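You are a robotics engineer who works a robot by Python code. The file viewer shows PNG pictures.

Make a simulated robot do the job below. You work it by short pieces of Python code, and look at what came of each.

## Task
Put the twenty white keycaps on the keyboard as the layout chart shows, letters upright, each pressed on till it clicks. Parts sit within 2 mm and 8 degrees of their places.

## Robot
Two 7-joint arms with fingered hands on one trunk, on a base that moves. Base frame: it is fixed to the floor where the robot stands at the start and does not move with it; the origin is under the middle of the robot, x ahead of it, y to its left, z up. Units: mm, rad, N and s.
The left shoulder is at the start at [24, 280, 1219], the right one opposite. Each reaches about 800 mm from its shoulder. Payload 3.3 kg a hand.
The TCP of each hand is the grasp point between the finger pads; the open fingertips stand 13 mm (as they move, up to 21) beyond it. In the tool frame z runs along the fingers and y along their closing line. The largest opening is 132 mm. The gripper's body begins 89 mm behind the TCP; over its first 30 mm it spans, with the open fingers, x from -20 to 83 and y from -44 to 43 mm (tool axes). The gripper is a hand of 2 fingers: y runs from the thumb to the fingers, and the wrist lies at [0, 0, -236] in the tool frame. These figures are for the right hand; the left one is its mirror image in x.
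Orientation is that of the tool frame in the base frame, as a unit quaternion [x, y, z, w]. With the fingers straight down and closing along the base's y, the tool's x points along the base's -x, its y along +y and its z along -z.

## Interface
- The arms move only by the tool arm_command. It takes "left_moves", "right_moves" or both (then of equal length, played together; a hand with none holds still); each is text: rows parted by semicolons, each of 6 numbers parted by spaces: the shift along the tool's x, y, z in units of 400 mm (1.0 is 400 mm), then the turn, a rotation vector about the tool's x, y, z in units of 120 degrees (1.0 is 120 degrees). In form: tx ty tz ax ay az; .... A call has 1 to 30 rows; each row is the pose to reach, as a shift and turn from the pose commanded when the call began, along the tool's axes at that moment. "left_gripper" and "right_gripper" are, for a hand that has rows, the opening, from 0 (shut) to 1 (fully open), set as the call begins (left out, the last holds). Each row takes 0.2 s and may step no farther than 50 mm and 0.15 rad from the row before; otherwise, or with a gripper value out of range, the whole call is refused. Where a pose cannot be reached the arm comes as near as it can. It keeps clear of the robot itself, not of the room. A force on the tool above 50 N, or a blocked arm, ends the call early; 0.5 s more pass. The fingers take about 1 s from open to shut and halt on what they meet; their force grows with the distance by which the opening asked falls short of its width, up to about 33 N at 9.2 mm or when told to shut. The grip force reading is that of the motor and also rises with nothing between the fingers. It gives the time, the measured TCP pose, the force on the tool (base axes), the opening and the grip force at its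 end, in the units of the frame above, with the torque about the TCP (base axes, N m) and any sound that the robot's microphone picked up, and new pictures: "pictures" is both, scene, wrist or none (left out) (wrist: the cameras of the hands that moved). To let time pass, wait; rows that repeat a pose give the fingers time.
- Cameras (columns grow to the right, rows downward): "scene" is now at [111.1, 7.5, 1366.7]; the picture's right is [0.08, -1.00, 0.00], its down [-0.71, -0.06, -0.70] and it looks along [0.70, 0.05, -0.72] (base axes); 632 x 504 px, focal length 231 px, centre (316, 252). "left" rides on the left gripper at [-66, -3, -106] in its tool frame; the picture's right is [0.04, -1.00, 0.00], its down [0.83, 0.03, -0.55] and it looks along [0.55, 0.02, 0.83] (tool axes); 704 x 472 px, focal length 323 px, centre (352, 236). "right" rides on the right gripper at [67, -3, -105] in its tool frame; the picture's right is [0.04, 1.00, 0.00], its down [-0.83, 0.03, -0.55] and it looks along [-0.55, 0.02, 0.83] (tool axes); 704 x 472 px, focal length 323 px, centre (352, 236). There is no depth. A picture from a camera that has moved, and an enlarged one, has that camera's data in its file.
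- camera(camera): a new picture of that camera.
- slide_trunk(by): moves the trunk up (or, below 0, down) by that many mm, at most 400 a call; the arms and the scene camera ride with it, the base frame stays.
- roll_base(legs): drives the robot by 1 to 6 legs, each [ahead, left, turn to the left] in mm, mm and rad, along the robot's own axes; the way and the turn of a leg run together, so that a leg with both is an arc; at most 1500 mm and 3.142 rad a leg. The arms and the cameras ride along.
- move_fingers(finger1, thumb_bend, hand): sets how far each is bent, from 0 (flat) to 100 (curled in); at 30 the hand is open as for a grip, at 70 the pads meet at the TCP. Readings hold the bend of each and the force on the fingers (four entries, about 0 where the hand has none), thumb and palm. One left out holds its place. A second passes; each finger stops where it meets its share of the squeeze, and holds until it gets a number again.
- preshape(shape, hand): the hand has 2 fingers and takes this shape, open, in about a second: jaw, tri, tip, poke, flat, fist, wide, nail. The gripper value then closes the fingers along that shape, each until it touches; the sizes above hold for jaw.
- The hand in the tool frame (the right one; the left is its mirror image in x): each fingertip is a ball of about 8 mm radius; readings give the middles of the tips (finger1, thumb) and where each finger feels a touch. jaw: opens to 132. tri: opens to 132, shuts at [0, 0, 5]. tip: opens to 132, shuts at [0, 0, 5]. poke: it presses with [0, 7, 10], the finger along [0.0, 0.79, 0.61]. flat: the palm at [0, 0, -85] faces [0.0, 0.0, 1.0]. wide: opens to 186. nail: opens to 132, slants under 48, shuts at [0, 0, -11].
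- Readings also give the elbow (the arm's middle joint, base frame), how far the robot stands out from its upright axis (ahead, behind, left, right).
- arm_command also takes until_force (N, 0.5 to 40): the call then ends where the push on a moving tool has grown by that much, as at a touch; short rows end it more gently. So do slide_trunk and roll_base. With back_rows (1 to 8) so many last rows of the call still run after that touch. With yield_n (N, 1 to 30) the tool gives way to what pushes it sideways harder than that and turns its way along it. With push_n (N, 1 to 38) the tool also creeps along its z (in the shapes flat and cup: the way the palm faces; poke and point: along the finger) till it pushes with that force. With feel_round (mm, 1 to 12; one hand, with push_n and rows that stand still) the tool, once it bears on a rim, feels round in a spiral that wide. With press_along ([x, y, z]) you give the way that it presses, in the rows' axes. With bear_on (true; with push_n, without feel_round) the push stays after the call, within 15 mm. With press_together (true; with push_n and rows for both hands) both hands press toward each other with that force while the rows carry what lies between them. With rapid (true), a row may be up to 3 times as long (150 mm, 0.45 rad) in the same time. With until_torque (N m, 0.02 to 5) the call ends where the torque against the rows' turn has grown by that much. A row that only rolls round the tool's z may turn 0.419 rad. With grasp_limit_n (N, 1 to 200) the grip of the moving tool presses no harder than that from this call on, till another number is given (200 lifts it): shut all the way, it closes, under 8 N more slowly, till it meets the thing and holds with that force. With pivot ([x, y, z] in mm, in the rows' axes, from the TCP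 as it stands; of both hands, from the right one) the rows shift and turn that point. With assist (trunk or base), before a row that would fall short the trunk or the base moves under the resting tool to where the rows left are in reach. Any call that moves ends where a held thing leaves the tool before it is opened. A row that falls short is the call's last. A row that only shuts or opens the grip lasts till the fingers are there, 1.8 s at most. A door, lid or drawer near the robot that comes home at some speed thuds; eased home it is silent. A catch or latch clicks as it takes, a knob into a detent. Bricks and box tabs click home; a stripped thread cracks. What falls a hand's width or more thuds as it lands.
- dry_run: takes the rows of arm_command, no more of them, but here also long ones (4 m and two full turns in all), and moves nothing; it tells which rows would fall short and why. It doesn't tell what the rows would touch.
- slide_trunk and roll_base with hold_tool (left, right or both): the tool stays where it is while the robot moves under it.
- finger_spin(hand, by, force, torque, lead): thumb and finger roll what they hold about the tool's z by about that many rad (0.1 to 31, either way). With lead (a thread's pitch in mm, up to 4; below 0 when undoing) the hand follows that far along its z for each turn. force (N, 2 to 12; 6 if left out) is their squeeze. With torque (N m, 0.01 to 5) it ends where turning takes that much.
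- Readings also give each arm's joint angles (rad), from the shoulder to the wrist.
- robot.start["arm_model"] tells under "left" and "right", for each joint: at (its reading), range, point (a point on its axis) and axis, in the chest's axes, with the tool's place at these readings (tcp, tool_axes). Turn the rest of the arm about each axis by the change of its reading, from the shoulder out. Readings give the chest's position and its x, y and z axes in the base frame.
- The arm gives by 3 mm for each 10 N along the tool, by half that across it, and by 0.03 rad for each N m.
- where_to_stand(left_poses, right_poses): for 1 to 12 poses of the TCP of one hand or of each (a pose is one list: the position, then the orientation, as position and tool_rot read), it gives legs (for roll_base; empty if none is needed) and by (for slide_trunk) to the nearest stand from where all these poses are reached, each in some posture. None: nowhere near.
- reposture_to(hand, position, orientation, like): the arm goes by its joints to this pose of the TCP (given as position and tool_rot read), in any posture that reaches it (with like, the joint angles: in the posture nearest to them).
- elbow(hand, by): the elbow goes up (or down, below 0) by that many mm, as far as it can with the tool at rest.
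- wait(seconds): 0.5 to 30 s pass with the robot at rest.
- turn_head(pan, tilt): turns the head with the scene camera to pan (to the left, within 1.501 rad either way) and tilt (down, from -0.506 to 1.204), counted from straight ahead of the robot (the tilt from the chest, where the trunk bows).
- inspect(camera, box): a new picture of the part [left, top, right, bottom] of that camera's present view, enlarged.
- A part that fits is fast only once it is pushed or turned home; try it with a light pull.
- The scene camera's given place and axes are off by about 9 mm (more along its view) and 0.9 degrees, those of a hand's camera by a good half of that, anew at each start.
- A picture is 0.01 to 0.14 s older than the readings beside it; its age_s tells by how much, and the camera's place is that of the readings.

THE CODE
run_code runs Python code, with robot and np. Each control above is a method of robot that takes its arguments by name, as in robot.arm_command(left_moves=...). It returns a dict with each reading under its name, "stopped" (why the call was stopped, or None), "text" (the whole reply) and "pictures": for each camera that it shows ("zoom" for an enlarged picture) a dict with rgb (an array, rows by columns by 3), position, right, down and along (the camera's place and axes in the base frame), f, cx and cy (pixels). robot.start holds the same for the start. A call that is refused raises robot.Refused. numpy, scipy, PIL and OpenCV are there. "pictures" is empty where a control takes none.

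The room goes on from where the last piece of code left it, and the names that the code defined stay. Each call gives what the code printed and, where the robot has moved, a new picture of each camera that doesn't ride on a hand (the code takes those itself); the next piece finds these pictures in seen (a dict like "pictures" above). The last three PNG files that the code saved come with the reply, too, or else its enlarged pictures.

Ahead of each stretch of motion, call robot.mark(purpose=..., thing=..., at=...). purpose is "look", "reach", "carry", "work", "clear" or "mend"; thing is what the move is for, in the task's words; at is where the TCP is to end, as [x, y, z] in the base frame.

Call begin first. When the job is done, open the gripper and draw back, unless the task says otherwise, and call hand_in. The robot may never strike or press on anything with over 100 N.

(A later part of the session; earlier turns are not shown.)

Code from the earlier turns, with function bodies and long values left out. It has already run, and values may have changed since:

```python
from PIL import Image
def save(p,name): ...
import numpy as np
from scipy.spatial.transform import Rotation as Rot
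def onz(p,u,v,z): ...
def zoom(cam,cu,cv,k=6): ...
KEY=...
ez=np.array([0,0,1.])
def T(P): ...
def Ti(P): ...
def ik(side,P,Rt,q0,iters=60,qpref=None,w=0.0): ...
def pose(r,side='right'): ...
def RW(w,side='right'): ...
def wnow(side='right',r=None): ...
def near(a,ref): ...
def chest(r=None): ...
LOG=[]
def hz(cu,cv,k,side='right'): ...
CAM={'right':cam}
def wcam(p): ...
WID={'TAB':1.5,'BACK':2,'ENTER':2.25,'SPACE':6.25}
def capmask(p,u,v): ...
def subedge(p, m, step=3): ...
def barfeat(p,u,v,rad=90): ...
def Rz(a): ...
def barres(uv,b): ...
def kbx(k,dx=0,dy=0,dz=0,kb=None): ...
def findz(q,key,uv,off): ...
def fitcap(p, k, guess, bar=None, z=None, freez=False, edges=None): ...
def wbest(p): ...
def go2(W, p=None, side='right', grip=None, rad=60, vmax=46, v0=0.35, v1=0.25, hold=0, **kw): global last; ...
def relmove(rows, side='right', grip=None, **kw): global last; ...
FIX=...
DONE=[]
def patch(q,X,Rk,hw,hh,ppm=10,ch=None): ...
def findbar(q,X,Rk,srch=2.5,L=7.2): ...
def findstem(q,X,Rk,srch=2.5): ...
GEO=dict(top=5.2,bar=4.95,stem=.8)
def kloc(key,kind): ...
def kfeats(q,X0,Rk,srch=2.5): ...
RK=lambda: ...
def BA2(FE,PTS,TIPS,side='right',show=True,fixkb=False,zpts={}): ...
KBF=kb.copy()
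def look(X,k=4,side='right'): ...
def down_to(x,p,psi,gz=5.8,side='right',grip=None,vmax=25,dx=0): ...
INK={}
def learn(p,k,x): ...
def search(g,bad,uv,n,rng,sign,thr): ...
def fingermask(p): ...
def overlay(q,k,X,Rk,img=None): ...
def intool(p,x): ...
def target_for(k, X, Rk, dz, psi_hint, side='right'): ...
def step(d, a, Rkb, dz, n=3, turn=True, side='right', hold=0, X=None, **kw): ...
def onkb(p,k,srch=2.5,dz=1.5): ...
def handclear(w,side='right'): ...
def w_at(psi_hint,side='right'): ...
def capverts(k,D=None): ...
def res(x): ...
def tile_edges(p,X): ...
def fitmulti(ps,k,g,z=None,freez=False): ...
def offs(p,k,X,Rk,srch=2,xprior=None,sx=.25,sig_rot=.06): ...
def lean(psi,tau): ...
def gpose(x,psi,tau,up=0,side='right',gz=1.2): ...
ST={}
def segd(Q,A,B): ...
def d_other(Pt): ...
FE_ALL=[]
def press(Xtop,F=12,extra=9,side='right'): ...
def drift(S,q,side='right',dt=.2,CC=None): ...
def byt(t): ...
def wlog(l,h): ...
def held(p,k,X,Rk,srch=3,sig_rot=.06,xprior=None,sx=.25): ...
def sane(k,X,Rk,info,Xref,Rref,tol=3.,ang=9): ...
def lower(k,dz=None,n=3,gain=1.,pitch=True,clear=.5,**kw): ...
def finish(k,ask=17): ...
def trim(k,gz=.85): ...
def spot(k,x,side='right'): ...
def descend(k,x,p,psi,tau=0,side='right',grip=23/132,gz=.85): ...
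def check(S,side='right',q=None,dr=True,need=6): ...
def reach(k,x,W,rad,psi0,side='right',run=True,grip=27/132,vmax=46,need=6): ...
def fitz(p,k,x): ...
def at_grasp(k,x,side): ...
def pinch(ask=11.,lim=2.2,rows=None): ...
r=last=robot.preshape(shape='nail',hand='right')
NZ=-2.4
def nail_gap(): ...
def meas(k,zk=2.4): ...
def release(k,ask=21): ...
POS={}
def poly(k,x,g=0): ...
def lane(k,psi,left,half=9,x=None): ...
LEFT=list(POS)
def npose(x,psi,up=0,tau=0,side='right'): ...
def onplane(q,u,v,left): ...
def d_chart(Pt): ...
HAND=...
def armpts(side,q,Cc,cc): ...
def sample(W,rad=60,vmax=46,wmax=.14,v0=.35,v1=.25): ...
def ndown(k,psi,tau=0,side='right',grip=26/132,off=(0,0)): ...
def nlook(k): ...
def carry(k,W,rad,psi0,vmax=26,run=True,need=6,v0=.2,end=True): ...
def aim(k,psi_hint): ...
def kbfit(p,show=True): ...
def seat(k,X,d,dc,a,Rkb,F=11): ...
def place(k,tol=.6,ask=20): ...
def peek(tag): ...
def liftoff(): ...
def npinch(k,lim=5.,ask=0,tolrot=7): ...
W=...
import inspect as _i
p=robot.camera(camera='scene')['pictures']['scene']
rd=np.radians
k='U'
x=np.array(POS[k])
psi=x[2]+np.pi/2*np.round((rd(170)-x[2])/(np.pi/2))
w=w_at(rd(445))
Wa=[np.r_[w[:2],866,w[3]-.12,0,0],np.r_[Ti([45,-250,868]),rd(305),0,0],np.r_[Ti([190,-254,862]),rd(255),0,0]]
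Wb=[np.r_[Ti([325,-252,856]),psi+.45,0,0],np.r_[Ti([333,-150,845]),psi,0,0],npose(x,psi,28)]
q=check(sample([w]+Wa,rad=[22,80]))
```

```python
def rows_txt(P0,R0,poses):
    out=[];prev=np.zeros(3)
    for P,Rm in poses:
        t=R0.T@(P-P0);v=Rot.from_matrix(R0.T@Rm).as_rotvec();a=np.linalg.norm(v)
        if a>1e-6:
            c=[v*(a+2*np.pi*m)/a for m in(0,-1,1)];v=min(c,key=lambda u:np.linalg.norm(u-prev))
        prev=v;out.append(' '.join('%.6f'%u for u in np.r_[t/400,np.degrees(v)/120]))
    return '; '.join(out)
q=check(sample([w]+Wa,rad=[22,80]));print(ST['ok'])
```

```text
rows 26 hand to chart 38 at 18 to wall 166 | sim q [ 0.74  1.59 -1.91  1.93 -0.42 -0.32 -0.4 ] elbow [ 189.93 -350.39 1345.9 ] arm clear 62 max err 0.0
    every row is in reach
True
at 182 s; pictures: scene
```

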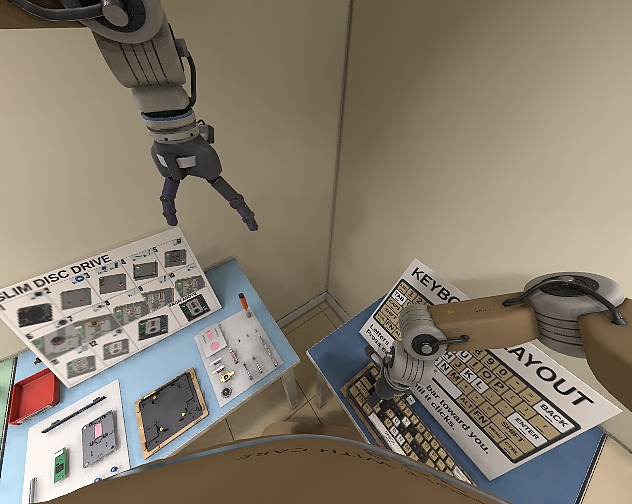

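```python
robot.mark(purpose='reach',thing='keycap U',at=[float(x[0]),float(x[1]),814.])
r=go2(Wa,p=hz(0,0,1),grip=27/132,rad=[22,80],psi0=rd(445),v1=.6,grasp_limit_n=15);assert not r['stopped']
x=reach(k,x,Wb,[50,15],rd(255))
save(hz(352,236,1.6),'a.png')
```

```text
t 188.6 stop None pos [ 681.2 -174.5  861.9] T [ 189.84 -254.81  861.9 ] F [0.2, -0.8, 0.2] open 26.2 grip 0.1
    ["right joints allow a turn about the tool's z of: [3.316, -2.443]"]
    n 26 err [-0.24 -0.79 -0.1 ] [0.14 0.04 0.32] q [ 0.66  1.6  -1.83  1.94 -0.42 -0.32 -0.4 ] elbow [ 190.21 -353.45 1345.8 ]
rows 14 hand to chart 26 at 13 to wall 47 | sim q [ 0.86  1.1  -1.59  1.16 -0.85 -0.03  0.99] elbow [ 226.79 -240.3  1264.1 ] arm clear 39 max err 0.0
    every row is in reach
t 192.0 stop None pos [835.4 -70.  824.4] T [ 332.93 -135.55  824.4 ] F [-0.1, 0.0, 0.1] open 26.2 grip 0.1
    ["right joints allow a turn about the tool's z of: [2.269, -4.363]"]
    n 14 err [-0.79 -1.19 -1.2 ] [-0.21  0.31 -0.37] q [ 0.87  1.13 -1.63  1.2  -0.8  -0.04  1.02] elbow [ 226.17 -243.25 1270.2 ]
  cap [836.45 -67.98  -1.75 808.16] -100.0 z by size 808.1 rms 0.22
at 192 s; pictures: scene, c.png, a.png
```

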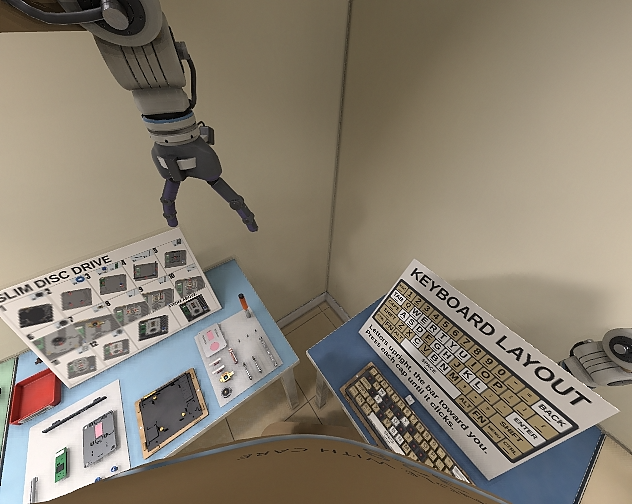

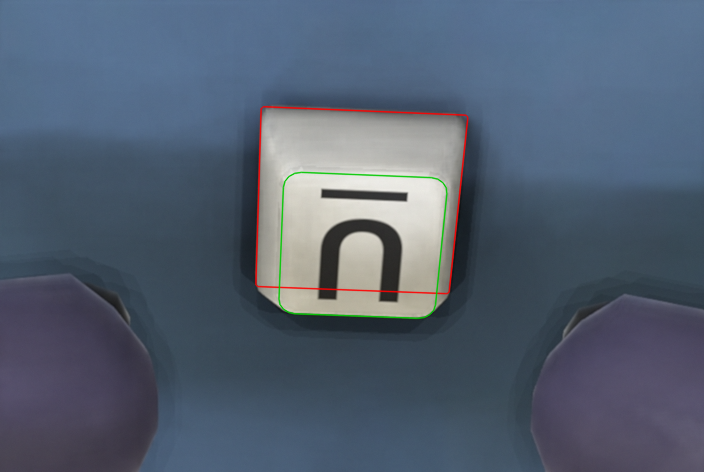

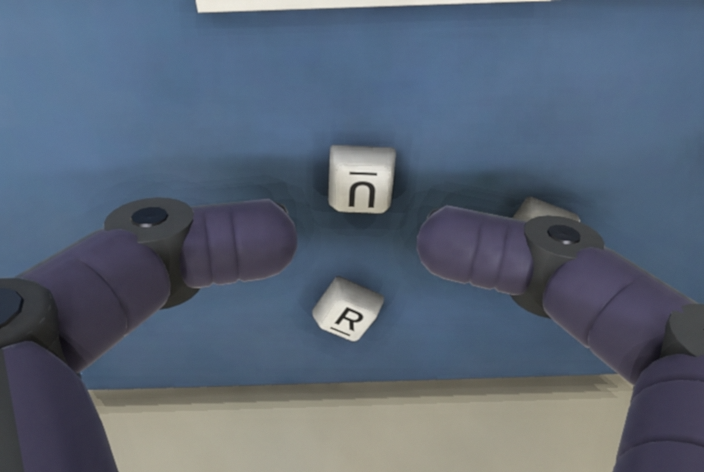

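```python
Hr=look(np.array(POS['R'])[[0,1,3]],5);xr,xs,rms,im=fitz(Hr,'R',np.array(POS['R']));print(xr,np.degrees(xr[2]),xs[3],rms,T(xr[[0,1,3]]));Image.fromarray(im).save('b.png')
if rms<1:POS['R']=xr
print(lane(k,psi,LEFT,x=x))
X=ndown(k,psi,0,grip=26/132)
```

```text
[873.97 -76.36  -0.71 807.92] -40.62154848522586 807.2599961226263 1.9089559569272083 [ 371.94 -138.05  807.92]
((0.8, 'TAB'), 99)
t 193.4 stop None pos [839.3 -68.5 796.5] T [ 336.66 -133.67  796.5 ] F [-0.3, -0.3, 0.2] open 26.3 grip 0.2
    ["right joints allow a turn about the tool's z of: [6.283, -4.363]"]
    n 5 err [ 2.85 -0.52 -0.8 ] [ 0.16 -0.1   0.12] q [ 0.83  1.02 -1.64  1.02 -0.76  0.03  0.97] elbow [ 224.4  -219.41 1250.2 ]
  cap in tool [  2.17   0.13 -11.3 ] yaw 89.8 rms 1.13 z by size 806.7 tips [[0.1, 21.1, -10.8], [0.0, -22.0, -12.4]] [0.2, 0.0, 0.0, 0.0, 0.0, 0.0]
at 193 s; pictures: scene, b.png, a.png
```

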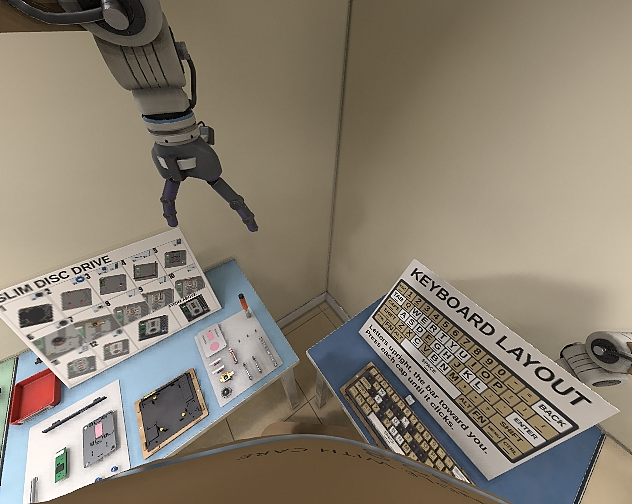

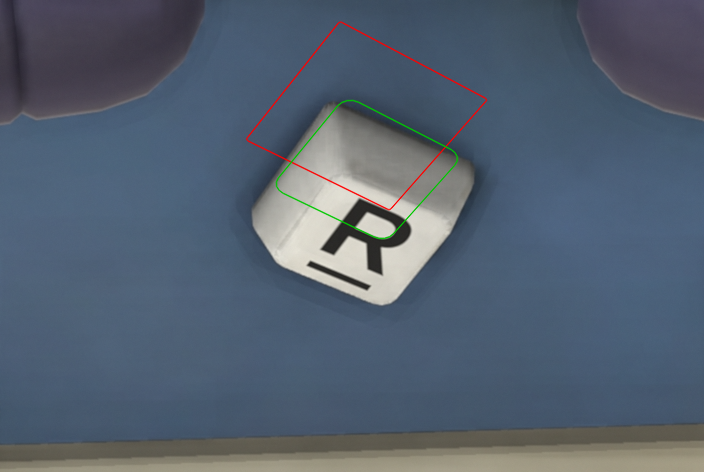

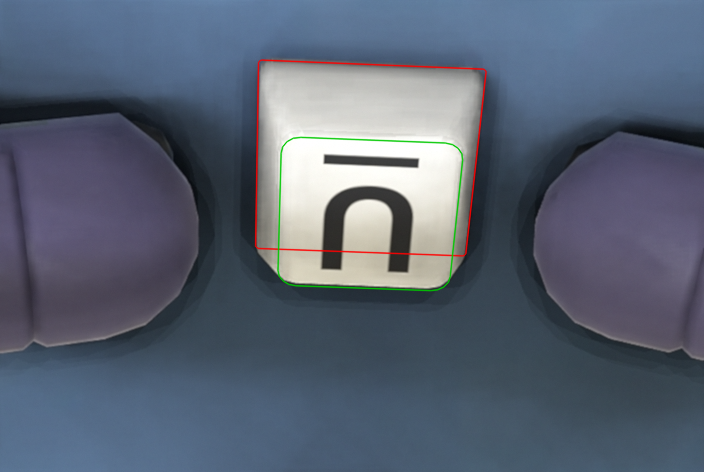

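```python
q_=wcam(Hr);g0=onz(q_,372,238,808.2);best=None
for ya in (58,65,52):
    xr,xs,rms,im=fitz(Hr,'R',np.r_[g0[:2],rd(ya),808.2])
    if best is None or rms<best[2]:best=(xr,xs,rms,im)
xr,xs,rms,im=best;print('R',xr,np.degrees(xr[2]),xs[3],rms,T(xr[[0,1,3]]));Image.fromarray(im).save('c.png')
if rms<1:POS['R']=xr
npinch(k);liftoff()
```

```text
R [886.2  -78.5    0.92 804.99] 52.91401620108504 797.4905676704761 0.8321286916891886 [ 384.33 -138.98  804.99]
t 194.1 stop None pos [837.1 -68.6 796.3] T [ 334.48 -133.98  796.3 ] F [0.7, 0.6, 2.8] open 26.5 grip 0.1
    ["right joints allow a turn about the tool's z of: [6.283, -4.363]"]
  set down [1.8, 0.0, 0.0, 0.0, 0.0, 0.0]
  cap in tool [  0.65   0.2  -11.27] yaw 89.8 rms 0.58 z by size 807.5 tips [[0.1, 21.1, -10.8], [0.0, -22.0, -12.4]] [1.8, 0.0, 0.0, 0.0, 0.0, 0.0]
t 195.2 stop None pos [836.6 -68.7 795.9] T [ 334.   -134.13  795.9 ] F [-0.4, 0.8, 1.2] open 14.0 grip 5.6
    ["right joints allow a turn about the tool's z of: [6.283, -4.363]"]
  tips [[0.4, 13.1, -12.1], [0.2, -16.0, -11.5]] [[0.6, 7.2, -6.0], [-1.2, -10.3, -7.0]] [2.0, 0.0, 0.0, 0.0, 2.1, 0.0]
  in hand [ -0.6   -0.42 -10.64] [ 0.27 -0.61  0.3 ] (179, 109, 0.27, [0.0, 0.73], 0.99)
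t 196.9 stop None pos [837.6 -68.  801.1] T [ 334.92 -133.34  801.1 ] F [-0.5, -0.5, 0.2] open 12.6 grip 5.5
    ["right joints allow a turn about the tool's z of: [6.283, -4.363]"]
  lifted tips [[0.1, 12.8, -11.2], [0.2, -16.0, -11.5]] [[0.3, 7.6, -5.1], [0.4, -9.0, -6.4]] [3.4, 0.0, 0.0, 0.0, 3.5, 0.1] 
   in hand [  0.18  -0.82 -11.71] d [ 0.78 -0.4  -1.08] [-0.53  1.73 -0.59] (179, 111, 0.29, [-0.04, -0.23], 0.99)
at 197 s; pictures: scene, c.png, a.png, b.png
```

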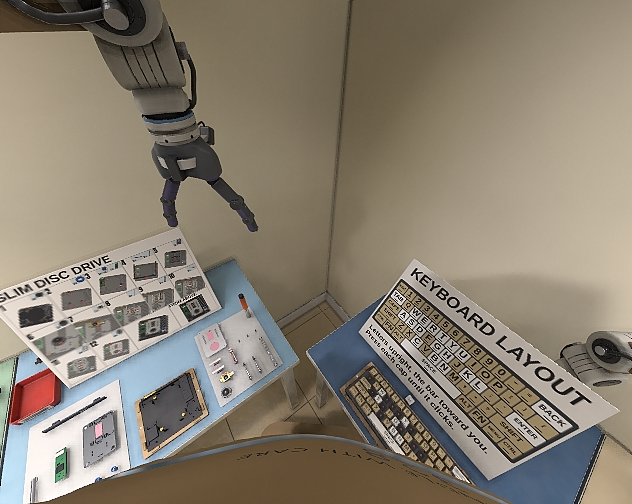

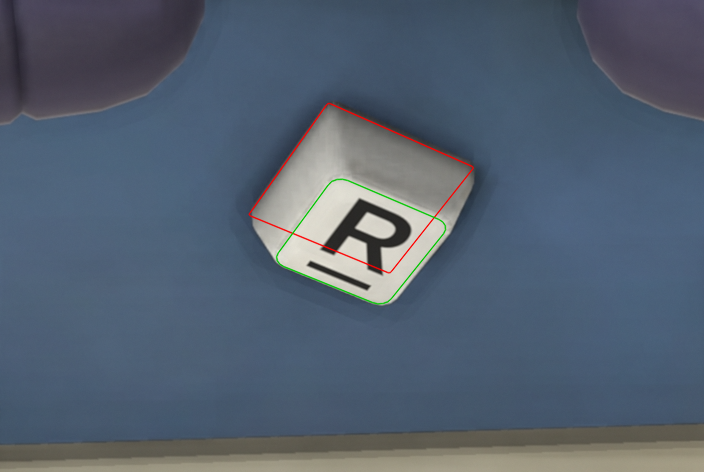

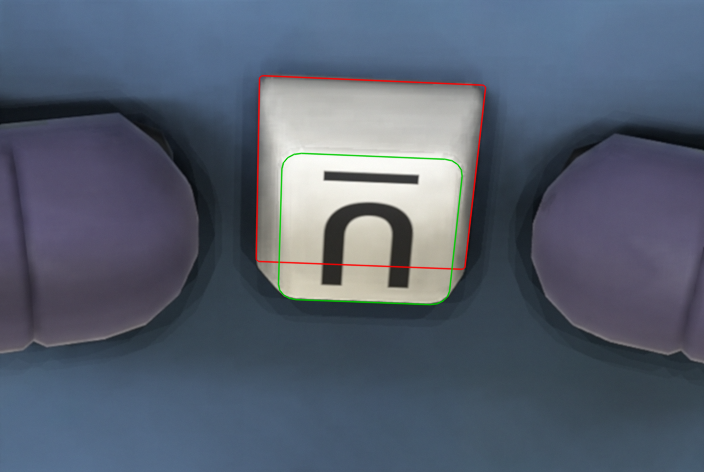

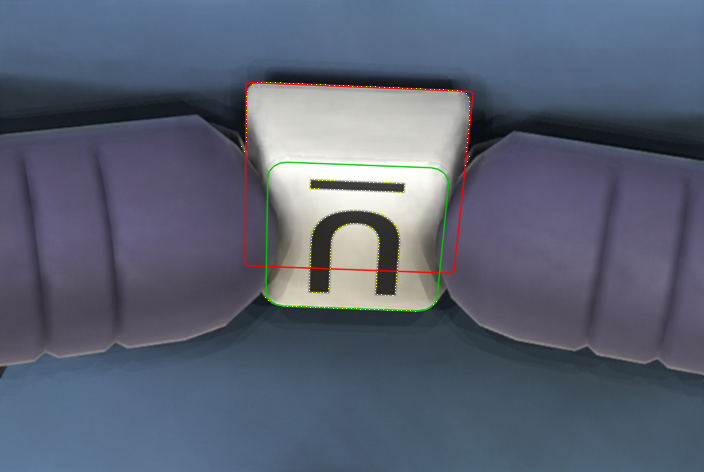

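```python
x2,rms,im=fitcap(Hr,'R',POS['R'][:3]);POS['R']=np.r_[x2,808.2];print('R',x2,np.degrees(x2[2]),rms,T(POS['R'][[0,1,3]]))
wt=aim(k,rd(174));w=w_at(psi);print(wt,np.degrees(wt[3]),T(wt[:3]))
Wc=[np.r_[w[:2],845,w[3:]],np.r_[Ti([325,-252,852]),w[3],0,0],np.r_[Ti([40,-250,858]),wt[3],0,0],np.r_[wt[:2],856,wt[3:]],wt]
for vm in(26,30,34):carry(k,Wc,[18,70,80,15],psi,vmax=vm,v0=.13,run=False)
```

```text
R [890.43 -87.54   0.92] 52.77129914173624 3.620188087519587 [ 389.42 -147.55  808.2 ]
[538.83  86.48 837.59   3.05  -0.01  -0.02] 174.55721363870794 [ 22.32  -9.21 837.59]
rows 30 hand to chart 12 at 14 to wall 46 | sim q [ 0.82  0.59 -1.74  1.96 -1.25 -0.81  2.18] elbow [ 186.62 -116.93 1190.26] arm clear 38 max err 0.0
    every row is in reach
    swing [168.3    6.16 291.04]
rows 26 hand to chart 12 at 12 to wall 46 | sim q [ 0.82  0.59 -1.73  1.96 -1.25 -0.81  2.17] elbow [ 186.37 -117.46 1189.79] arm clear 38 max err 0.0
    every row is in reach
    swing [199.14   6.03 342.18]
rows 24 hand to chart 12 at 11 to wall 46 | sim q [ 0.81  0.59 -1.73  1.96 -1.25 -0.81  2.17] elbow [ 186.29 -117.62 1189.64] arm clear 38 max err 0.0
    every row is in reach
    swing [219.07   5.83 374.79]
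at 197 s; pictures: scene
```

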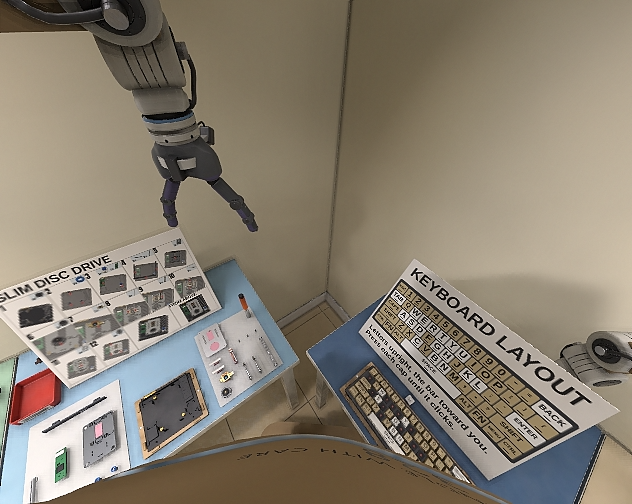

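```python
POS['R']=np.r_[Ti([381.4,-138.9,0])[:2],rd(54),808.2]
Wc[1][:3]=Ti([325,-256,852]);Wc[2][:3]=Ti([40,-256,858])
carry(k,Wc,[18,70,80,15],psi,vmax=27,v0=.13)
```

```text
rows 29 hand to chart 18 at 14 to wall 46 | sim q [ 0.82  0.59 -1.74  1.96 -1.25 -0.81  2.18] elbow [ 186.73 -116.69 1190.47] arm clear 38 max err 0.0
    every row is in reach
    swing [187.    10.66 312.48]
t 200.4 stop stopped in row 16 (right hand): the held thing left the tool; the commanded pose is now the measured one pos [ 655.  -173.3  857.1] T [ 163.65 -256.21  857.1 ] F [-0.9, 0.2, -0.2] open 0.0 grip 0.1
    ["right joints allow a turn about the tool's z of: [1.92, -4.014]", 'stopped in row 16 (right hand): the held thing left the tool; the commanded pose is now the measured one']
    n 29 err [ 116.17 -259.78   19.51] [-2.47  0.5   0.96] q [ 0.48  1.57 -1.75  1.99 -0.33 -0.41  1.04] elbow [ 189.34 -348.72 1345.  ]
  tips [[0.1, 6.4, -11.3], [0.2, -8.8, -12.2]] None [0.1, 0.0, 0.0, 0.0, 0.0, 0.0]
Traceback (most recent call last):
  File "code122", line 3, in <module>
    carry(k,Wc,[18,70,80,15],psi,vmax=27,v0=.13)
    ~~~~~^^^^^^^^^^^^^^^^^^^^^^^^^^^^^^^^^^^^^^^
  File "code95", line 7, in carry
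    r=go2(W,p=ST['A'],side=side,rad=rad,vmax=vmax,psi0=psi0,v0=v0);print('  tips',r[side+'_fingertips'],r.get(side+'_touch'),r[side+'_finger forces']);assert not r['stopped']
                                                                                                                                                              ^^^^^^^^^^^^^^^^
AssertionError
at 200 s; pictures: scene
```

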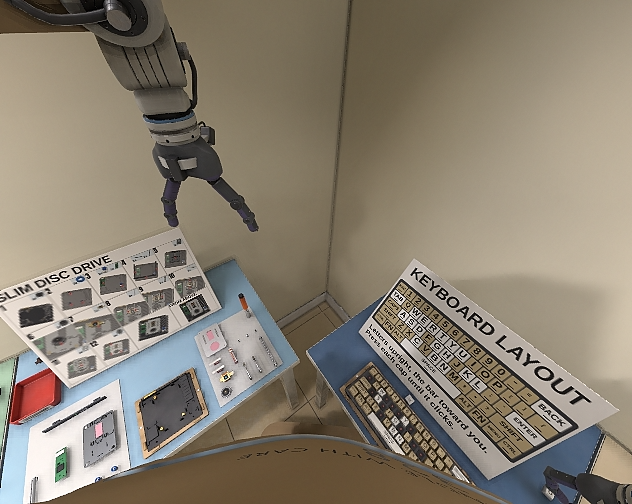

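```python
H1=hz(0,0,1);save(H1,'a.png');Z=zoom('scene',560,462,4);save(Z,'b.png');print(last['text'])
```

```text
time: 200.4
left_position: [390.2, 556.9, 1249.3]
left_tool_rot: [-0.379, 0.926, 0.0, -0.001]
left_ft_force: [1.0, 0.7, 0.1]
left_ft_torque: [0.0, 0.0, 0.03]
left_opening: 131.8
left_finger_force: 0.0
left_shape: jaw
left_bend: [30.0, 30.0]
left_finger forces: [0.1, 0.0, 0.0, 0.1, 0.1, 0.1]
left_fingertips: [[-0.3, 73.8, 5.2], [-0.3, -75.5, 4.8]]
left_joint angles: [2.272, 0.353, -1.986, 1.548, -1.456, 0.653, -2.047]
left_elbow: [175.7, 545.4, 1544.5]
right_position: [655.0, -173.3, 857.1]
right_tool_rot: [0.069, 0.998, 0.0, 0.0]
right_ft_force: [-0.9, 0.2, -0.2]
right_ft_torque: [-0.01, 0.05, 0.02]
right_opening: 0.0
right_finger_force: 0.1
right_shape: nail
right_bend: [75.0, 86.0]
right_finger forces: [0.1, 0.0, 0.0, 0.0, 0.0, 0.0]
right_fingertips: [[0.1, 6.4, -11.3], [0.2, -8.8, -12.2]]
right_joint angles: [0.478, 1.573, -1.747, 1.993, -0.325, -0.405, 1.044]
right_elbow: [671.4, -267.9, 1345.0]
right joints allow a turn about the tool's z of: [1.92, -4.014]
trunk travel left (down, up): [-652.0, 109.0]
robot x, y, heading: [249.2, 117.5, 0.776]
stands out: [499.0, 289.0, 425.0, 634.0]
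chest position: [255.8, 118.6, 1370.7]
chest axes: [[0.7133, 0.7009, -0.0046], [-0.7009, 0.7133, 0.0018], [0.0045, 0.0019, 1.0]]
head pan, tilt: [0.079, 0.796]
stopped in row 16 (right hand): the held thing left the tool; the commanded pose is now the measured one
at 200 s; pictures: a.png, b.png
```

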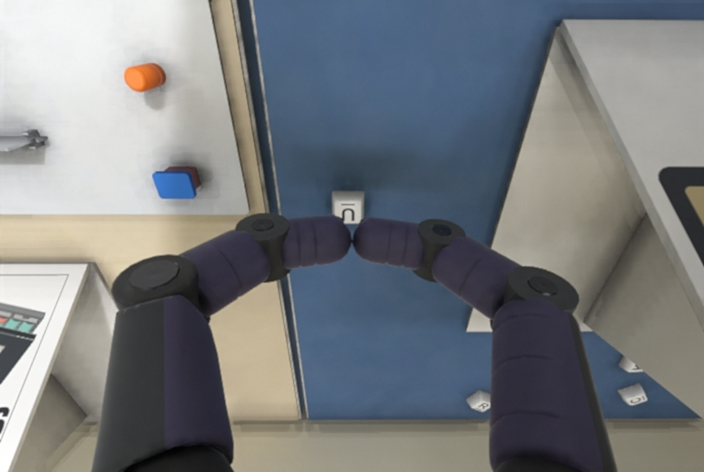

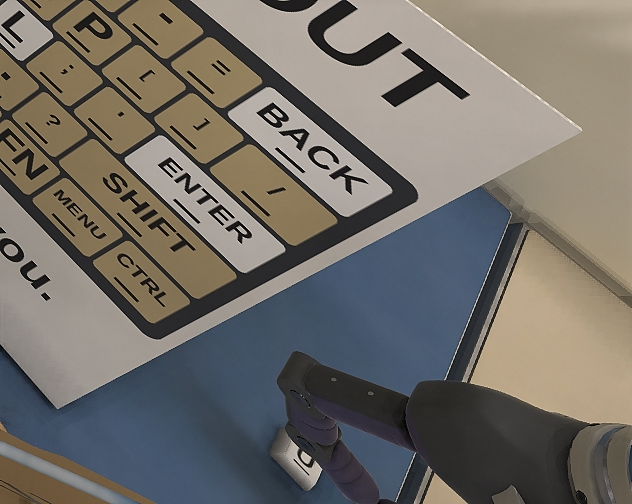

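```python
r0=LOG[-2];w0=wnow('right',r0);w0[3]=near(w0[3],psi);S=sample([w0]+Wc,rad=[18,70,80,15],vmax=27,v0=.13);CC=chest(r0);q=np.array(r0['right_joint angles']);Sx=np.vstack([w0,S])
for i in range(1,len(Sx)):
    d=drift(Sx[:i+1],q,CC=CC)
    print(i,T(Sx[i][:3]).round(),d.round())
qq=q
for w_ in Sx[:17]:qq,e=ik('right',CC[0].T@(w_[:3]-CC[1]),CC[0].T@RW(w_),qq)
print(qq,last['right_joint angles'])
Hu=hz(349,207,6);g0=onz(wcam(Hu),352,250,808.2);xu,xs,rms,im=fitz(Hu,'U',np.r_[g0[:2],rd(-98),808.2]);print(xu,np.degrees(xu[2]),xs[3],rms,T(xu[[0,1,3]]));Image.fromarray(im).save('c.png')
```

```text
1 [ 335. -133.  805.] [-0.  0.  0.]
2 [ 335. -133.  812.] [-0.  1.  1.]
3 [ 335. -133.  823.] [-1.  2.  2.]
4 [ 335. -136.  838.] [-3.  4.  3.]
5 [ 333. -151.  846.] [-7.  2.  5.]
6 [ 332. -174.  847.] [-10.   1.  11.]
7 [ 329. -200.  849.] [-12.  -0.  20.]
8 [ 321. -225.  850.] [-16.  -4.  30.]
9 [ 303. -244.  852.] [-26. -12.  42.]
10 [ 279. -254.  853.] [-37. -20.  56.]
11 [ 252. -256.  854.] [-45. -25.  69.]
12 [ 225. -256.  854.] [-50. -28.  82.]
13 [ 199. -256.  855.] [-54. -29.  96.]
14 [ 172. -256.  855.] [-57. -29. 110.]
15 [ 145. -256.  856.] [-58. -25. 125.]
16 [ 119. -256.  856.] [-58. -18. 140.]
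17 [  92. -253.  857.] [-58.  -7. 155.]
18 [  68. -243.  857.] [-60.   4. 169.]
19 [  49. -224.  858.] [-57.   6. 182.]
20 [  38. -200.  857.] [-30.   1. 197.]
21 [  34. -174.  857.] [ 32.   1. 217.]
22 [  32. -147.  857.] [104.   3. 238.]
23 [  30. -120.  857.] [156.   3. 258.]
24 [ 28. -94. 857.] [181.   4. 276.]
25 [ 26. -67. 856.] [189.   6. 291.]
26 [ 25. -40. 856.] [187.   9. 304.]
27 [ 23. -18. 855.] [182.  10. 313.]
28 [ 22.  -9. 844.] [185.  10. 313.]
29 [ 22.  -9. 838.] [187.  11. 312.]
[ 0.48  1.54 -1.88  2.09 -0.2  -0.54  1.  ] [0.478, 1.573, -1.747, 1.993, -0.325, -0.405, 1.044]
[ 676.96 -177.34   -1.67  807.93] -95.803240862944 807.2854947082276 0.8822977021819725 [ 185.91 -258.05  807.93]
at 200 s; pictures: c.png
```

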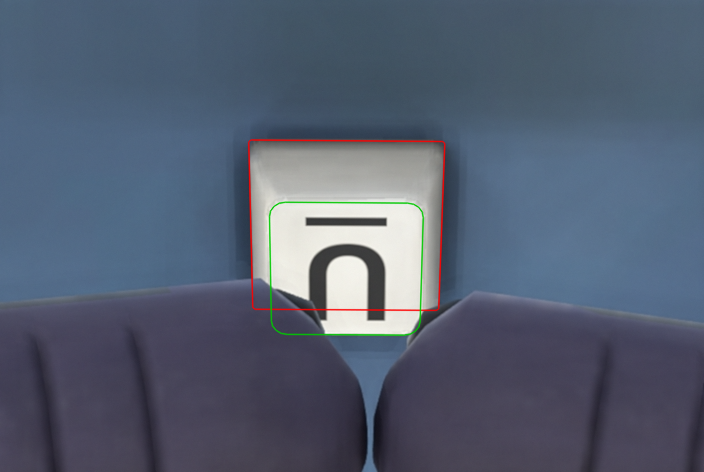

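```python
for i,r in enumerate(LOG):
    if r.get('right_shape')=='nail' and r['time']>20:
        f=r['right_finger forces']
        if r['right_opening']>0.5 and max(f[0],f[4])>.3 or r['stopped'] and 'left the' in r['stopped']:
            print(i,r['time'],T(r['right_position']).round(),'op',r['right_opening'],'g',r['right_finger_force'],r['right_bend'],[t[1:] for t in r['right_fingertips']],r.get('right_touch'),f[0],f[4],'LOST' if r['stopped'] and 'left the' in r['stopped'] else '')
```

```text
55 100.1 [ 220. -234.  798.] op 29.6 g 0.1 [66.0, 51.0] [[22.1, -10.8], [-23.6, -11.1]] [[1.1, 16.5, -2.5], [-0.3, -23.6, -3.1]] 1.2 0.7 
56 101.5 [ 223. -236.  796.] op 12.3 g 5.0 [73.0, 55.0] [[12.3, -9.7], [-17.0, -12.1]] [[0.1, 8.2, -4.9], [0.3, -12.3, -6.4]] 5.0 4.9 
57 102.5 [ 222. -236.  820.] op 11.4 g 5.1 [72.0, 55.0] [[13.3, -10.7], [-15.6, -10.7]] [[-0.2, 7.3, -4.8], [0.4, -10.4, -6.2]] 4.0 4.0 
58 105.9 [  1.  79. 836.] op 10.1 g 5.3 [73.0, 56.0] [[11.6, -10.7], [-15.6, -10.7]] [[0.3, 5.2, -7.5], [0.2, -9.3, -9.0]] 3.3 3.4 
59 106.6 [  3.  79. 833.] op 10.1 g 5.0 [73.0, 56.0] [[11.6, -10.7], [-15.6, -10.7]] [[0.4, 5.1, -8.5], [1.1, -8.9, -8.8]] 3.3 3.4 
65 118.5 [ 308. -243.  797.] op 26.2 g 0.1 [68.0, 52.0] [[20.2, -10.5], [-21.6, -11.9]] [[-0.1, 16.5, -3.0], None] 0.9 0.1 
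66 119.4 [ 308. -244.  797.] op 26.1 g 0.1 [67.0, 52.0] [[20.2, -10.5], [-21.0, -10.3]] [[0.3, 17.0, -2.9], [0.2, -20.9, -2.7]] 1.7 1.0 
67 120.3 [ 310. -244.  796.] op 12.3 g 3.6 [72.0, 56.0] [[12.8, -10.1], [-15.9, -10.6]] [[1.0, 10.5, -5.3], [-1.2, -11.6, -4.8]] 4.1 3.8 
68 126.3 [  1.  28. 838.] op 11.6 g 3.9 [73.0, 56.0] [[12.4, -10.4], [-14.2, -11.8]] [[-0.8, 5.9, -9.2], [-0.1, -8.1, -10.1]] 2.3 2.4 
69 127.1 [  2.  23. 832.] op 11.6 g 2.9 [73.0, 56.0] [[12.4, -10.4], [-14.2, -11.8]] [[0.7, 5.6, -10.0], [0.2, -8.8, -10.5]] 2.2 2.3 
70 127.6 [  2.  25. 831.] op 11.6 g 4.1 [73.0, 56.0] [[12.4, -10.4], [-14.2, -11.8]] [[-0.6, 6.1, -9.8], [-0.2, -9.6, -9.8]] 2.2 2.3 
75 137.9 [ 335. -185.  797.] op 43.5 g 0.1 [60.0, 42.0] [[29.5, -11.0], [-31.1, -11.8]] [[1.0, 26.1, -2.8], None] 0.4 0.1 
76 138.6 [ 335. -184.  796.] op 43.7 g 0.1 [60.0, 42.0] [[31.0, -10.6], [-31.1, -11.8]] [[-0.2, 25.8, -3.4], [0.0, -28.9, -3.1]] 2.1 1.8 
77 139.5 [ 335. -184.  797.] op 33.3 g 4.1 [66.0, 47.0] [[23.0, -10.7], [-26.1, -12.1]] [[0.8, 17.9, -5.1], [0.7, -24.2, -4.8]] 1.1 0.9 
78 140.3 [ 334. -184.  796.] op 31.0 g 4.9 [66.0, 49.0] [[22.3, -11.2], [-25.7, -12.4]] [[0.0, 17.0, -7.5], [-0.7, -18.8, -5.0]] 4.0 4.7 
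79 145.4 [  42. -120.  837.] op 29.7 g 4.8 [67.0, 49.0] [[22.3, -11.2], [-25.7, -12.4]] [[0.4, 16.0, -8.6], [0.4, -18.7, -3.3]] 4.0 3.9 
80 146.3 [  42. -127.  832.] op 29.7 g 4.8 [67.0, 49.0] [[22.3, -11.2], [-25.7, -12.4]] [[-1.1, 15.6, -8.9], [0.1, -18.9, -5.0]] 4.0 4.0 
81 147.5 [  42. -125.  833.] op 29.7 g 5.2 [67.0, 49.0] [[22.3, -11.2], [-25.7, -12.4]] [[-0.2, 16.1, -9.0], [0.1, -18.6, -5.1]] 3.9 3.9 
86 159.1 [ 369. -241.  798.] op 26.4 g 0.1 [67.0, 52.0] [[21.0, -11.3], [-21.0, -11.3]] [[4.7, 15.7, -3.1], [1.7, -18.6, -2.9]] 1.3 0.7 
87 160.0 [ 370. -241.  798.] op 12.6 g 5.3 [72.0, 56.0] [[13.0, -10.0], [-15.9, -10.7]] [[1.8, 6.6, -6.8], [0.6, -10.3, -5.3]] 2.5 3.4 
88 161.4 [ 366. -239.  833.] op 0.0 g 1.3 [75.0, 86.0] [[5.3, -10.1], [-8.7, -10.4]] None 0.1 0.0 LOST
90 164.3 [ 376. -240.  796.] op 27.3 g 0.1 [67.0, 52.0] [[21.5, -11.6], [-20.8, -12.1]] [[5.1, 15.9, -3.7], [1.6, -19.4, -4.2]] 2.0 2.7 
91 165.2 [ 376. -239.  797.] op 12.3 g 4.7 [72.0, 56.0] [[13.5, -9.3], [-15.0, -11.4]] [[1.4, 8.5, -6.3], [0.8, -10.0, -5.4]] 2.2 2.6 
92 166.5 [ 376. -239.  799.] op 11.4 g 5.1 [72.0, 56.0] [[13.4, -11.2], [-15.0, -11.4]] [[0.5, 8.1, -5.1], [1.4, -8.9, -6.8]] 3.9 3.9 
93 171.0 [  69. -240.  856.] op 11.4 g 4.4 [72.0, 56.0] [[13.4, -11.2], [-15.0, -11.4]] [[0.4, 8.5, -4.9], [0.4, -9.0, -5.3]] 3.7 3.8 
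94 176.5 [ 23.  83. 839.] op 11.1 g 5.3 [72.0, 56.0] [[13.4, -11.2], [-15.0, -11.4]] [[1.5, 8.1, -5.4], [1.5, -8.9, -5.4]] 3.5 3.6 
95 177.4 [ 22.  86. 833.] op 11.1 g 5.5 [72.0, 56.0] [[13.4, -11.2], [-15.0, -11.4]] [[1.2, 7.9, -5.4], [0.7, -9.4, -5.2]] 3.5 3.7 
96 178.0 [ 23.  84. 832.] op 11.1 g 5.1 [72.0, 56.0] [[13.4, -11.2], [-15.0, -11.4]] [[0.6, 8.5, -5.2], [1.0, -8.8, -4.9]] 3.7 3.6 
103 194.1 [ 334. -134.  796.] op 26.5 g 0.1 [68.0, 51.0] [[21.1, -10.8], [-22.0, -12.4]] [[0.5, 17.6, -2.2], None] 1.8 0.0 
104 195.2 [ 334. -134.  796.] op 14.0 g 5.6 [72.0, 55.0] [[13.1, -12.1], [-16.0, -11.5]] [[0.6, 7.2, -6.0], [-1.2, -10.3, -7.0]] 2.0 2.1 
105 196.9 [ 335. -133.  801.] op 12.6 g 5.5 [72.0, 56.0] [[12.8, -11.2], [-16.0, -11.5]] [[0.3, 7.6, -5.1], [0.4, -9.0, -6.4]] 3.4 3.5 
106 200.4 [ 164. -256.  857.] op 0.0 g 0.1 [75.0, 86.0] [[6.4, -11.3], [-8.8, -12.2]] None 0.1 0.0 LOST
at 200 s; pictures: none, as the robot has not moved
```

```python
print(len(FE_ALL));ims=[]
for i,(s_,Hh,F) in enumerate(FE_ALL):
    P_=T(Hh['P']);best=min(DONE,key=lambda kk:np.linalg.norm(kbx(kk)[:2]-Hh['P'][:2]))
    if best not in('S','G','W','BACK') or best not in INK:continue
    Rk0=Hh['R'].T@RK()
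    try:
        X,Rk,info,im=held(Hh,best,[0,-1,-10.5],Rk0,srch=4,xprior=None);print(i,best,P_.round(),X,'z at x=0',round(X@[.85,0,.52]/.52,2),np.degrees(Rot.from_matrix(Rk@Rk0.T).as_rotvec()).round(),info,round(Hh['f']));ims.append(np.asarray(Hh['rgb'])[150:400,227:477].astype(np.uint8))
    except Exception as e:print(i,best,e)
while len(ims)%4:ims.append(ims[-1]*0)
Image.fromarray(np.vstack([np.hstack(ims[i:i+4]) for i in range(0,len(ims),4)])).save('a.png')
```

```text
20
8 S [  1.  79. 836.] [-0.63 -1.69 -8.55] z at x=0 -9.58 [-0. -1. -0.] (186, 102, 0.09, [-0.19, -0.82], 0.99) 776
9 S [  3.  79. 833.] [-0.62 -1.69 -8.56] z at x=0 -9.57 [-0. -1.  0.] (186, 102, 0.1, [-0.19, -0.81], 0.99) 776
10 G [  1.  28. 838.] [  0.56  -0.88 -10.14] z at x=0 -9.21 [-0.  1. -0.] (169, 109, 0.13, [-0.22, -0.73], 0.97) 776
11 G [  2.  23. 832.] [  0.61  -0.89 -10.19] z at x=0 -9.2 [-0.  1. -0.] (169, 110, 0.14, [-0.21, -0.67], 0.97) 776
12 G [  2.  25. 831.] [  0.63  -0.89 -10.22] z at x=0 -9.2 [-0.  1. -0.] (169, 110, 0.14, [-0.21, -0.6], 0.96) 776
13 BACK [  42. -120.  837.] [-0.06 -0.4  -9.79] z at x=0 -9.88 [ 1. -0. -0.] (557, 210, 0.15, [-0.08, -0.8], 0.98) 776
14 BACK [  42. -120.  837.] [-0.06 -0.4  -9.79] z at x=0 -9.88 [ 1. -0. -0.] (557, 210, 0.16, [-0.08, -0.8], 0.98) 776
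15 BACK [  42. -127.  832.] [-0.06 -0.4  -9.77] z at x=0 -9.87 [ 1. -0. -0.] (557, 210, 0.16, [-0.08, -0.8], 0.96) 776
16 BACK [  42. -125.  833.] [-0.06 -0.4  -9.77] z at x=0 -9.86 [ 1. -0. -0.] (557, 210, 0.16, [-0.08, -0.79], 0.96) 776
17 W [ 23.  83. 839.] [-0.29 -0.46 -9.81] z at x=0 -10.29 [ 0. -0.  0.] (251, 108, 0.12, [-0.18, -0.63], 0.99) 776
18 W [ 22.  86. 833.] [-0.4  -0.46 -9.64] z at x=0 -10.3 [ 0. -1. -0.] (251, 104, 0.1, [-0.18, -0.4], 0.99) 776
19 W [ 23.  84. 832.] [-0.28 -0.46 -9.82] z at x=0 -10.28 [ 0. -1.  0.] (251, 107, 0.12, [-0.18, -0.46], 0.99) 776
at 200 s; pictures: a.png
```

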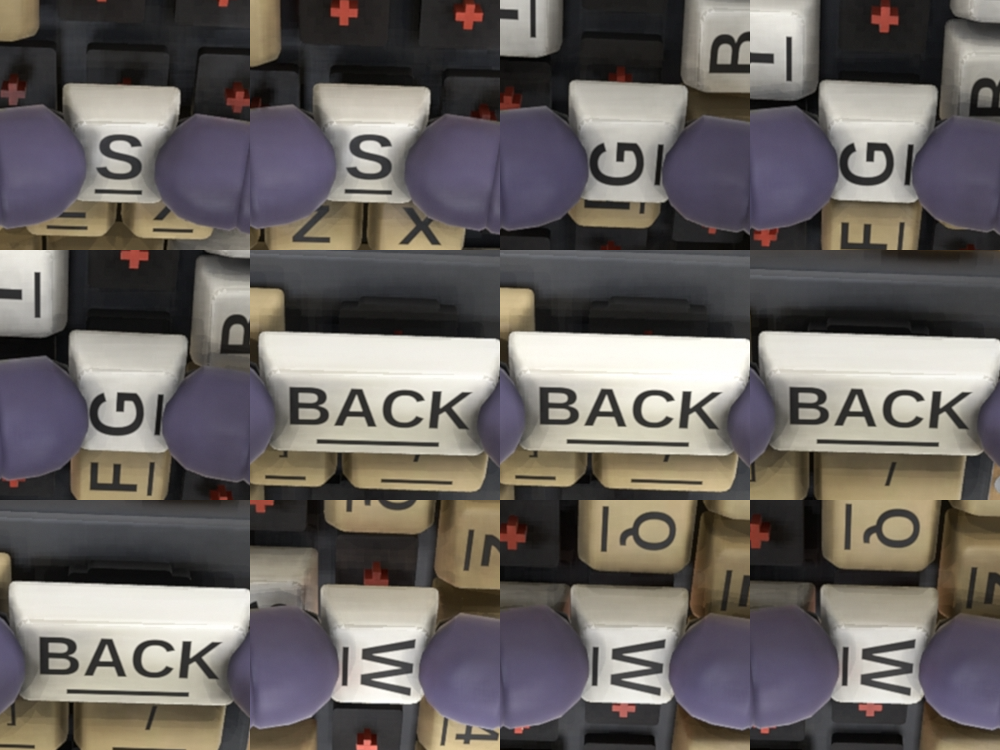

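```python
def reach(k,x,W,rad,psi0,side='right',run=True,grip=27/132,vmax=46,need=6,purpose='reach'):
    w=w_at(psi0,side);check(sample([w]+list(W),rad=rad,vmax=vmax),side,need=need)
    if not run:return
    assert ST['ok'],'path not ok'
    robot.mark(purpose=purpose,thing='keycap '+k,at=[float(x[0]),float(x[1]),798.])
    r=go2(W,p=hz(0,0,1,side),side=side,grip=grip,rad=rad,psi0=psi0,vmax=vmax,grasp_limit_n=15);assert not r['stopped']
    return spot(k,x,side)
x=xu.copy();psi=x[2]+1.5*np.pi;print(np.degrees(psi));POS['U']=x
x=reach(k,x,[npose(x,psi,24)],10,psi,vmax=22,purpose='mend')
X=ndown(k,psi,0,grip=26/132)
```

```text
174.196759137056
rows 5 hand to chart 19 at 0 to wall 195 | sim q [ 0.47  1.45 -1.75  1.79 -0.31 -0.31  1.  ] elbow [ 197.61 -338.26 1313.14] arm clear 57 max err 0.0
    every row is in reach
t 201.8 stop None pos [ 676.3 -176.8  821.8] T [ 185.19 -257.58  821.8 ] F [-0.2, 0.8, 0.9] open 25.1 grip 0.0
    ["right joints allow a turn about the tool's z of: [1.92, -4.014]"]
    n 5 err [-0.66  0.54  0.2 ] [ 0.19 -0.01 -0.23] q [ 0.46  1.46 -1.75  1.8  -0.29 -0.32  0.99] elbow [ 192.67 -339.74 1313.8 ]
  cap [ 677.04 -177.42   -1.67  808.39] -95.6 z by size 808.8 rms 0.36
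t 202.9 stop None pos [ 677.9 -177.9  798.5] T [ 186.89 -258.52  798.5 ] F [-0.5, 0.2, 1.5] open 26.5 grip 0.1
    ["right joints allow a turn about the tool's z of: [2.094, -4.014]"]
    n 4 err [ 0.86 -0.48  1.2 ] [-0.27  0.    0.  ] q [ 0.43  1.39 -1.75  1.69 -0.26 -0.29  0.98] elbow [ 195.05 -332.37 1294.3 ]
  cap in tool [  1.1    0.4  -10.12] yaw 90.3 rms 0.36 z by size 808.6 tips [[-0.5, 21.0, -10.6], [0.1, -21.4, -10.8]] [0.0, 0.0, 0.0, 0.0, 0.8, 0.0]
at 203 s; pictures: scene, c.png, a.png
```

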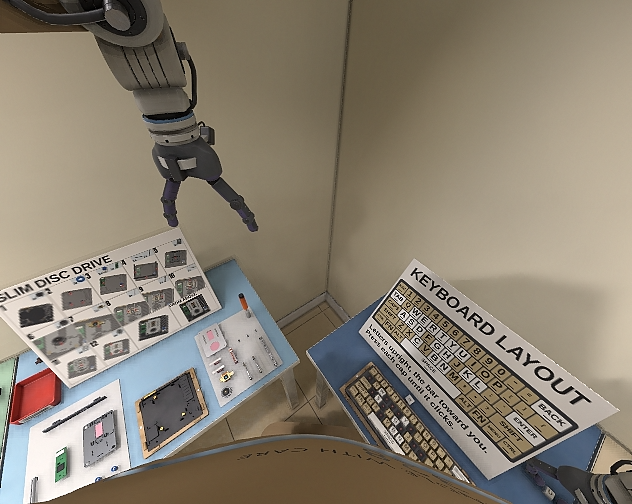

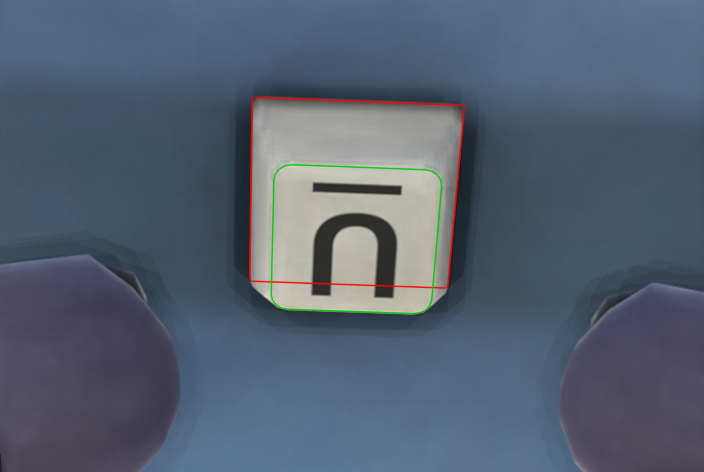

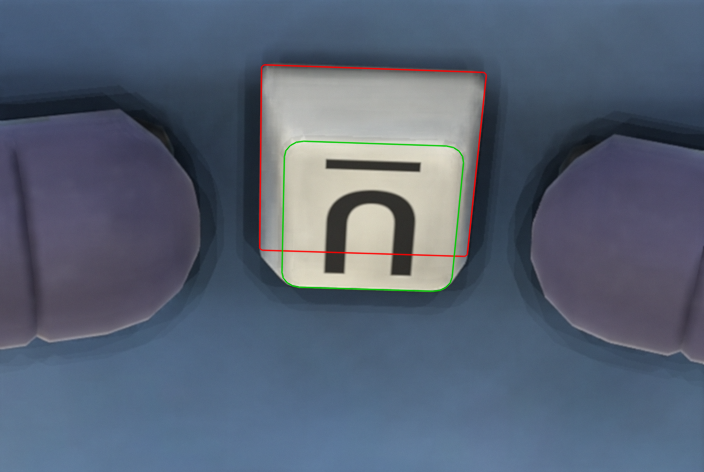

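```python
def npinch(k,lim=5.,ask=0,tolrot=7,push=3.,n=4):
    side=ST['side'];X=ST['X'];f=last[side+'_finger forces']
    sx=X[0] if abs(X[0])>1.0 else 0
    if min(f[0],f[4])<.8 or sx:
        r=relmove([[sx,X[1] if abs(X[1])>1 else 0,max(0,X[2]+10.9)*.8]]*2,side=side,push_n=push+.3);print('  set down',r[side+'_finger forces']);nlook(k)
    r=relmove([[0,0,0]]*n,side=side,grip=ask/132,grasp_limit_n=lim,push_n=push);f=r[side+'_finger forces'];print('  tips',r[side+'_fingertips'],r.get(side+'_touch'),f)
    A1=hz(352,240,4.5 if k not in WID else 3.2,side);R0_=ST['Rk']
    if tolrot>7:
        ya=np.arctan2(R0_[1,0],R0_[0,0]);R0_=Rz(np.round(ya/(np.pi/2))*np.pi/2-ya)@R0_
    X,Rk,info,im=held(A1,k,ST['X'],R0_,sig_rot=.04,xprior=None);print('  in hand',X,np.degrees(Rot.from_matrix(Rk@R0_.T).as_rotvec()),info);Image.fromarray(im).save('b.png')
    sane(k,X,Rk,info,ST['X'],R0_,3.5,7);ST.update(X=X,Rk=Rk,Xg=X.copy(),A=A1)
    assert min(f[0],f[4])>1.5 and X[2]<-9.1,'poor pinch'
npinch(k);liftoff()
```

```text
t 203.7 stop None pos [ 678.6 -177.1  795.6] T [ 187.51 -257.65  795.6 ] F [1.8, -0.3, 4.9] open 27.1 grip 0.0
    ["right joints allow a turn about the tool's z of: [2.094, -4.014]"]
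  set down [2.0, 0.1, 0.0, 0.0, 2.8, 0.1]
  cap in tool [  1.25   0.35 -11.87] yaw 90.2 rms 0.37 z by size 807.7 tips [[-0.5, 21.0, -10.6], [0.1, -22.3, -12.0]] [2.0, 0.1, 0.0, 0.0, 2.8, 0.1]
t 205.0 stop None pos [ 676.4 -178.3  796.4] T [ 185.44 -259.06  796.4 ] F [0.5, 0.1, 4.8] open 13.7 grip 4.7
    ["right joints allow a turn about the tool's z of: [2.094, -4.014]"]
  tips [[0.1, 13.2, -11.5], [-0.4, -15.6, -12.4]] [[1.3, 9.4, -5.1], [0.9, -12.3, -6.3]] [4.7, 0.0, 0.0, 0.0, 5.0, 0.0]
  in hand [  0.93  -0.79 -12.5 ] [0.11 0.17 0.31] (179, 103, 0.11, [0.01, 0.28], 1.0)
t 206.6 stop None pos [ 677.6 -176.8  798.6] T [ 186.48 -257.45  798.6 ] F [-0.4, 0.4, 0.1] open 12.7 grip 4.9
    ["right joints allow a turn about the tool's z of: [2.094, -4.014]"]
  lifted tips [[0.2, 13.2, -10.8], [-0.4, -15.6, -12.4]] [[1.4, 6.3, -4.6], [-0.7, -10.2, -6.4]] [3.5, 0.0, 0.0, 0.1, 3.6, 0.0] 
   in hand [  0.98  -0.96 -12.11] d [ 0.05 -0.18  0.39] [-0.17  0.18 -0.08] (179, 112, 0.12, [-0.0, 0.14], 1.0)
at 207 s; pictures: scene, a.png, b.png
```

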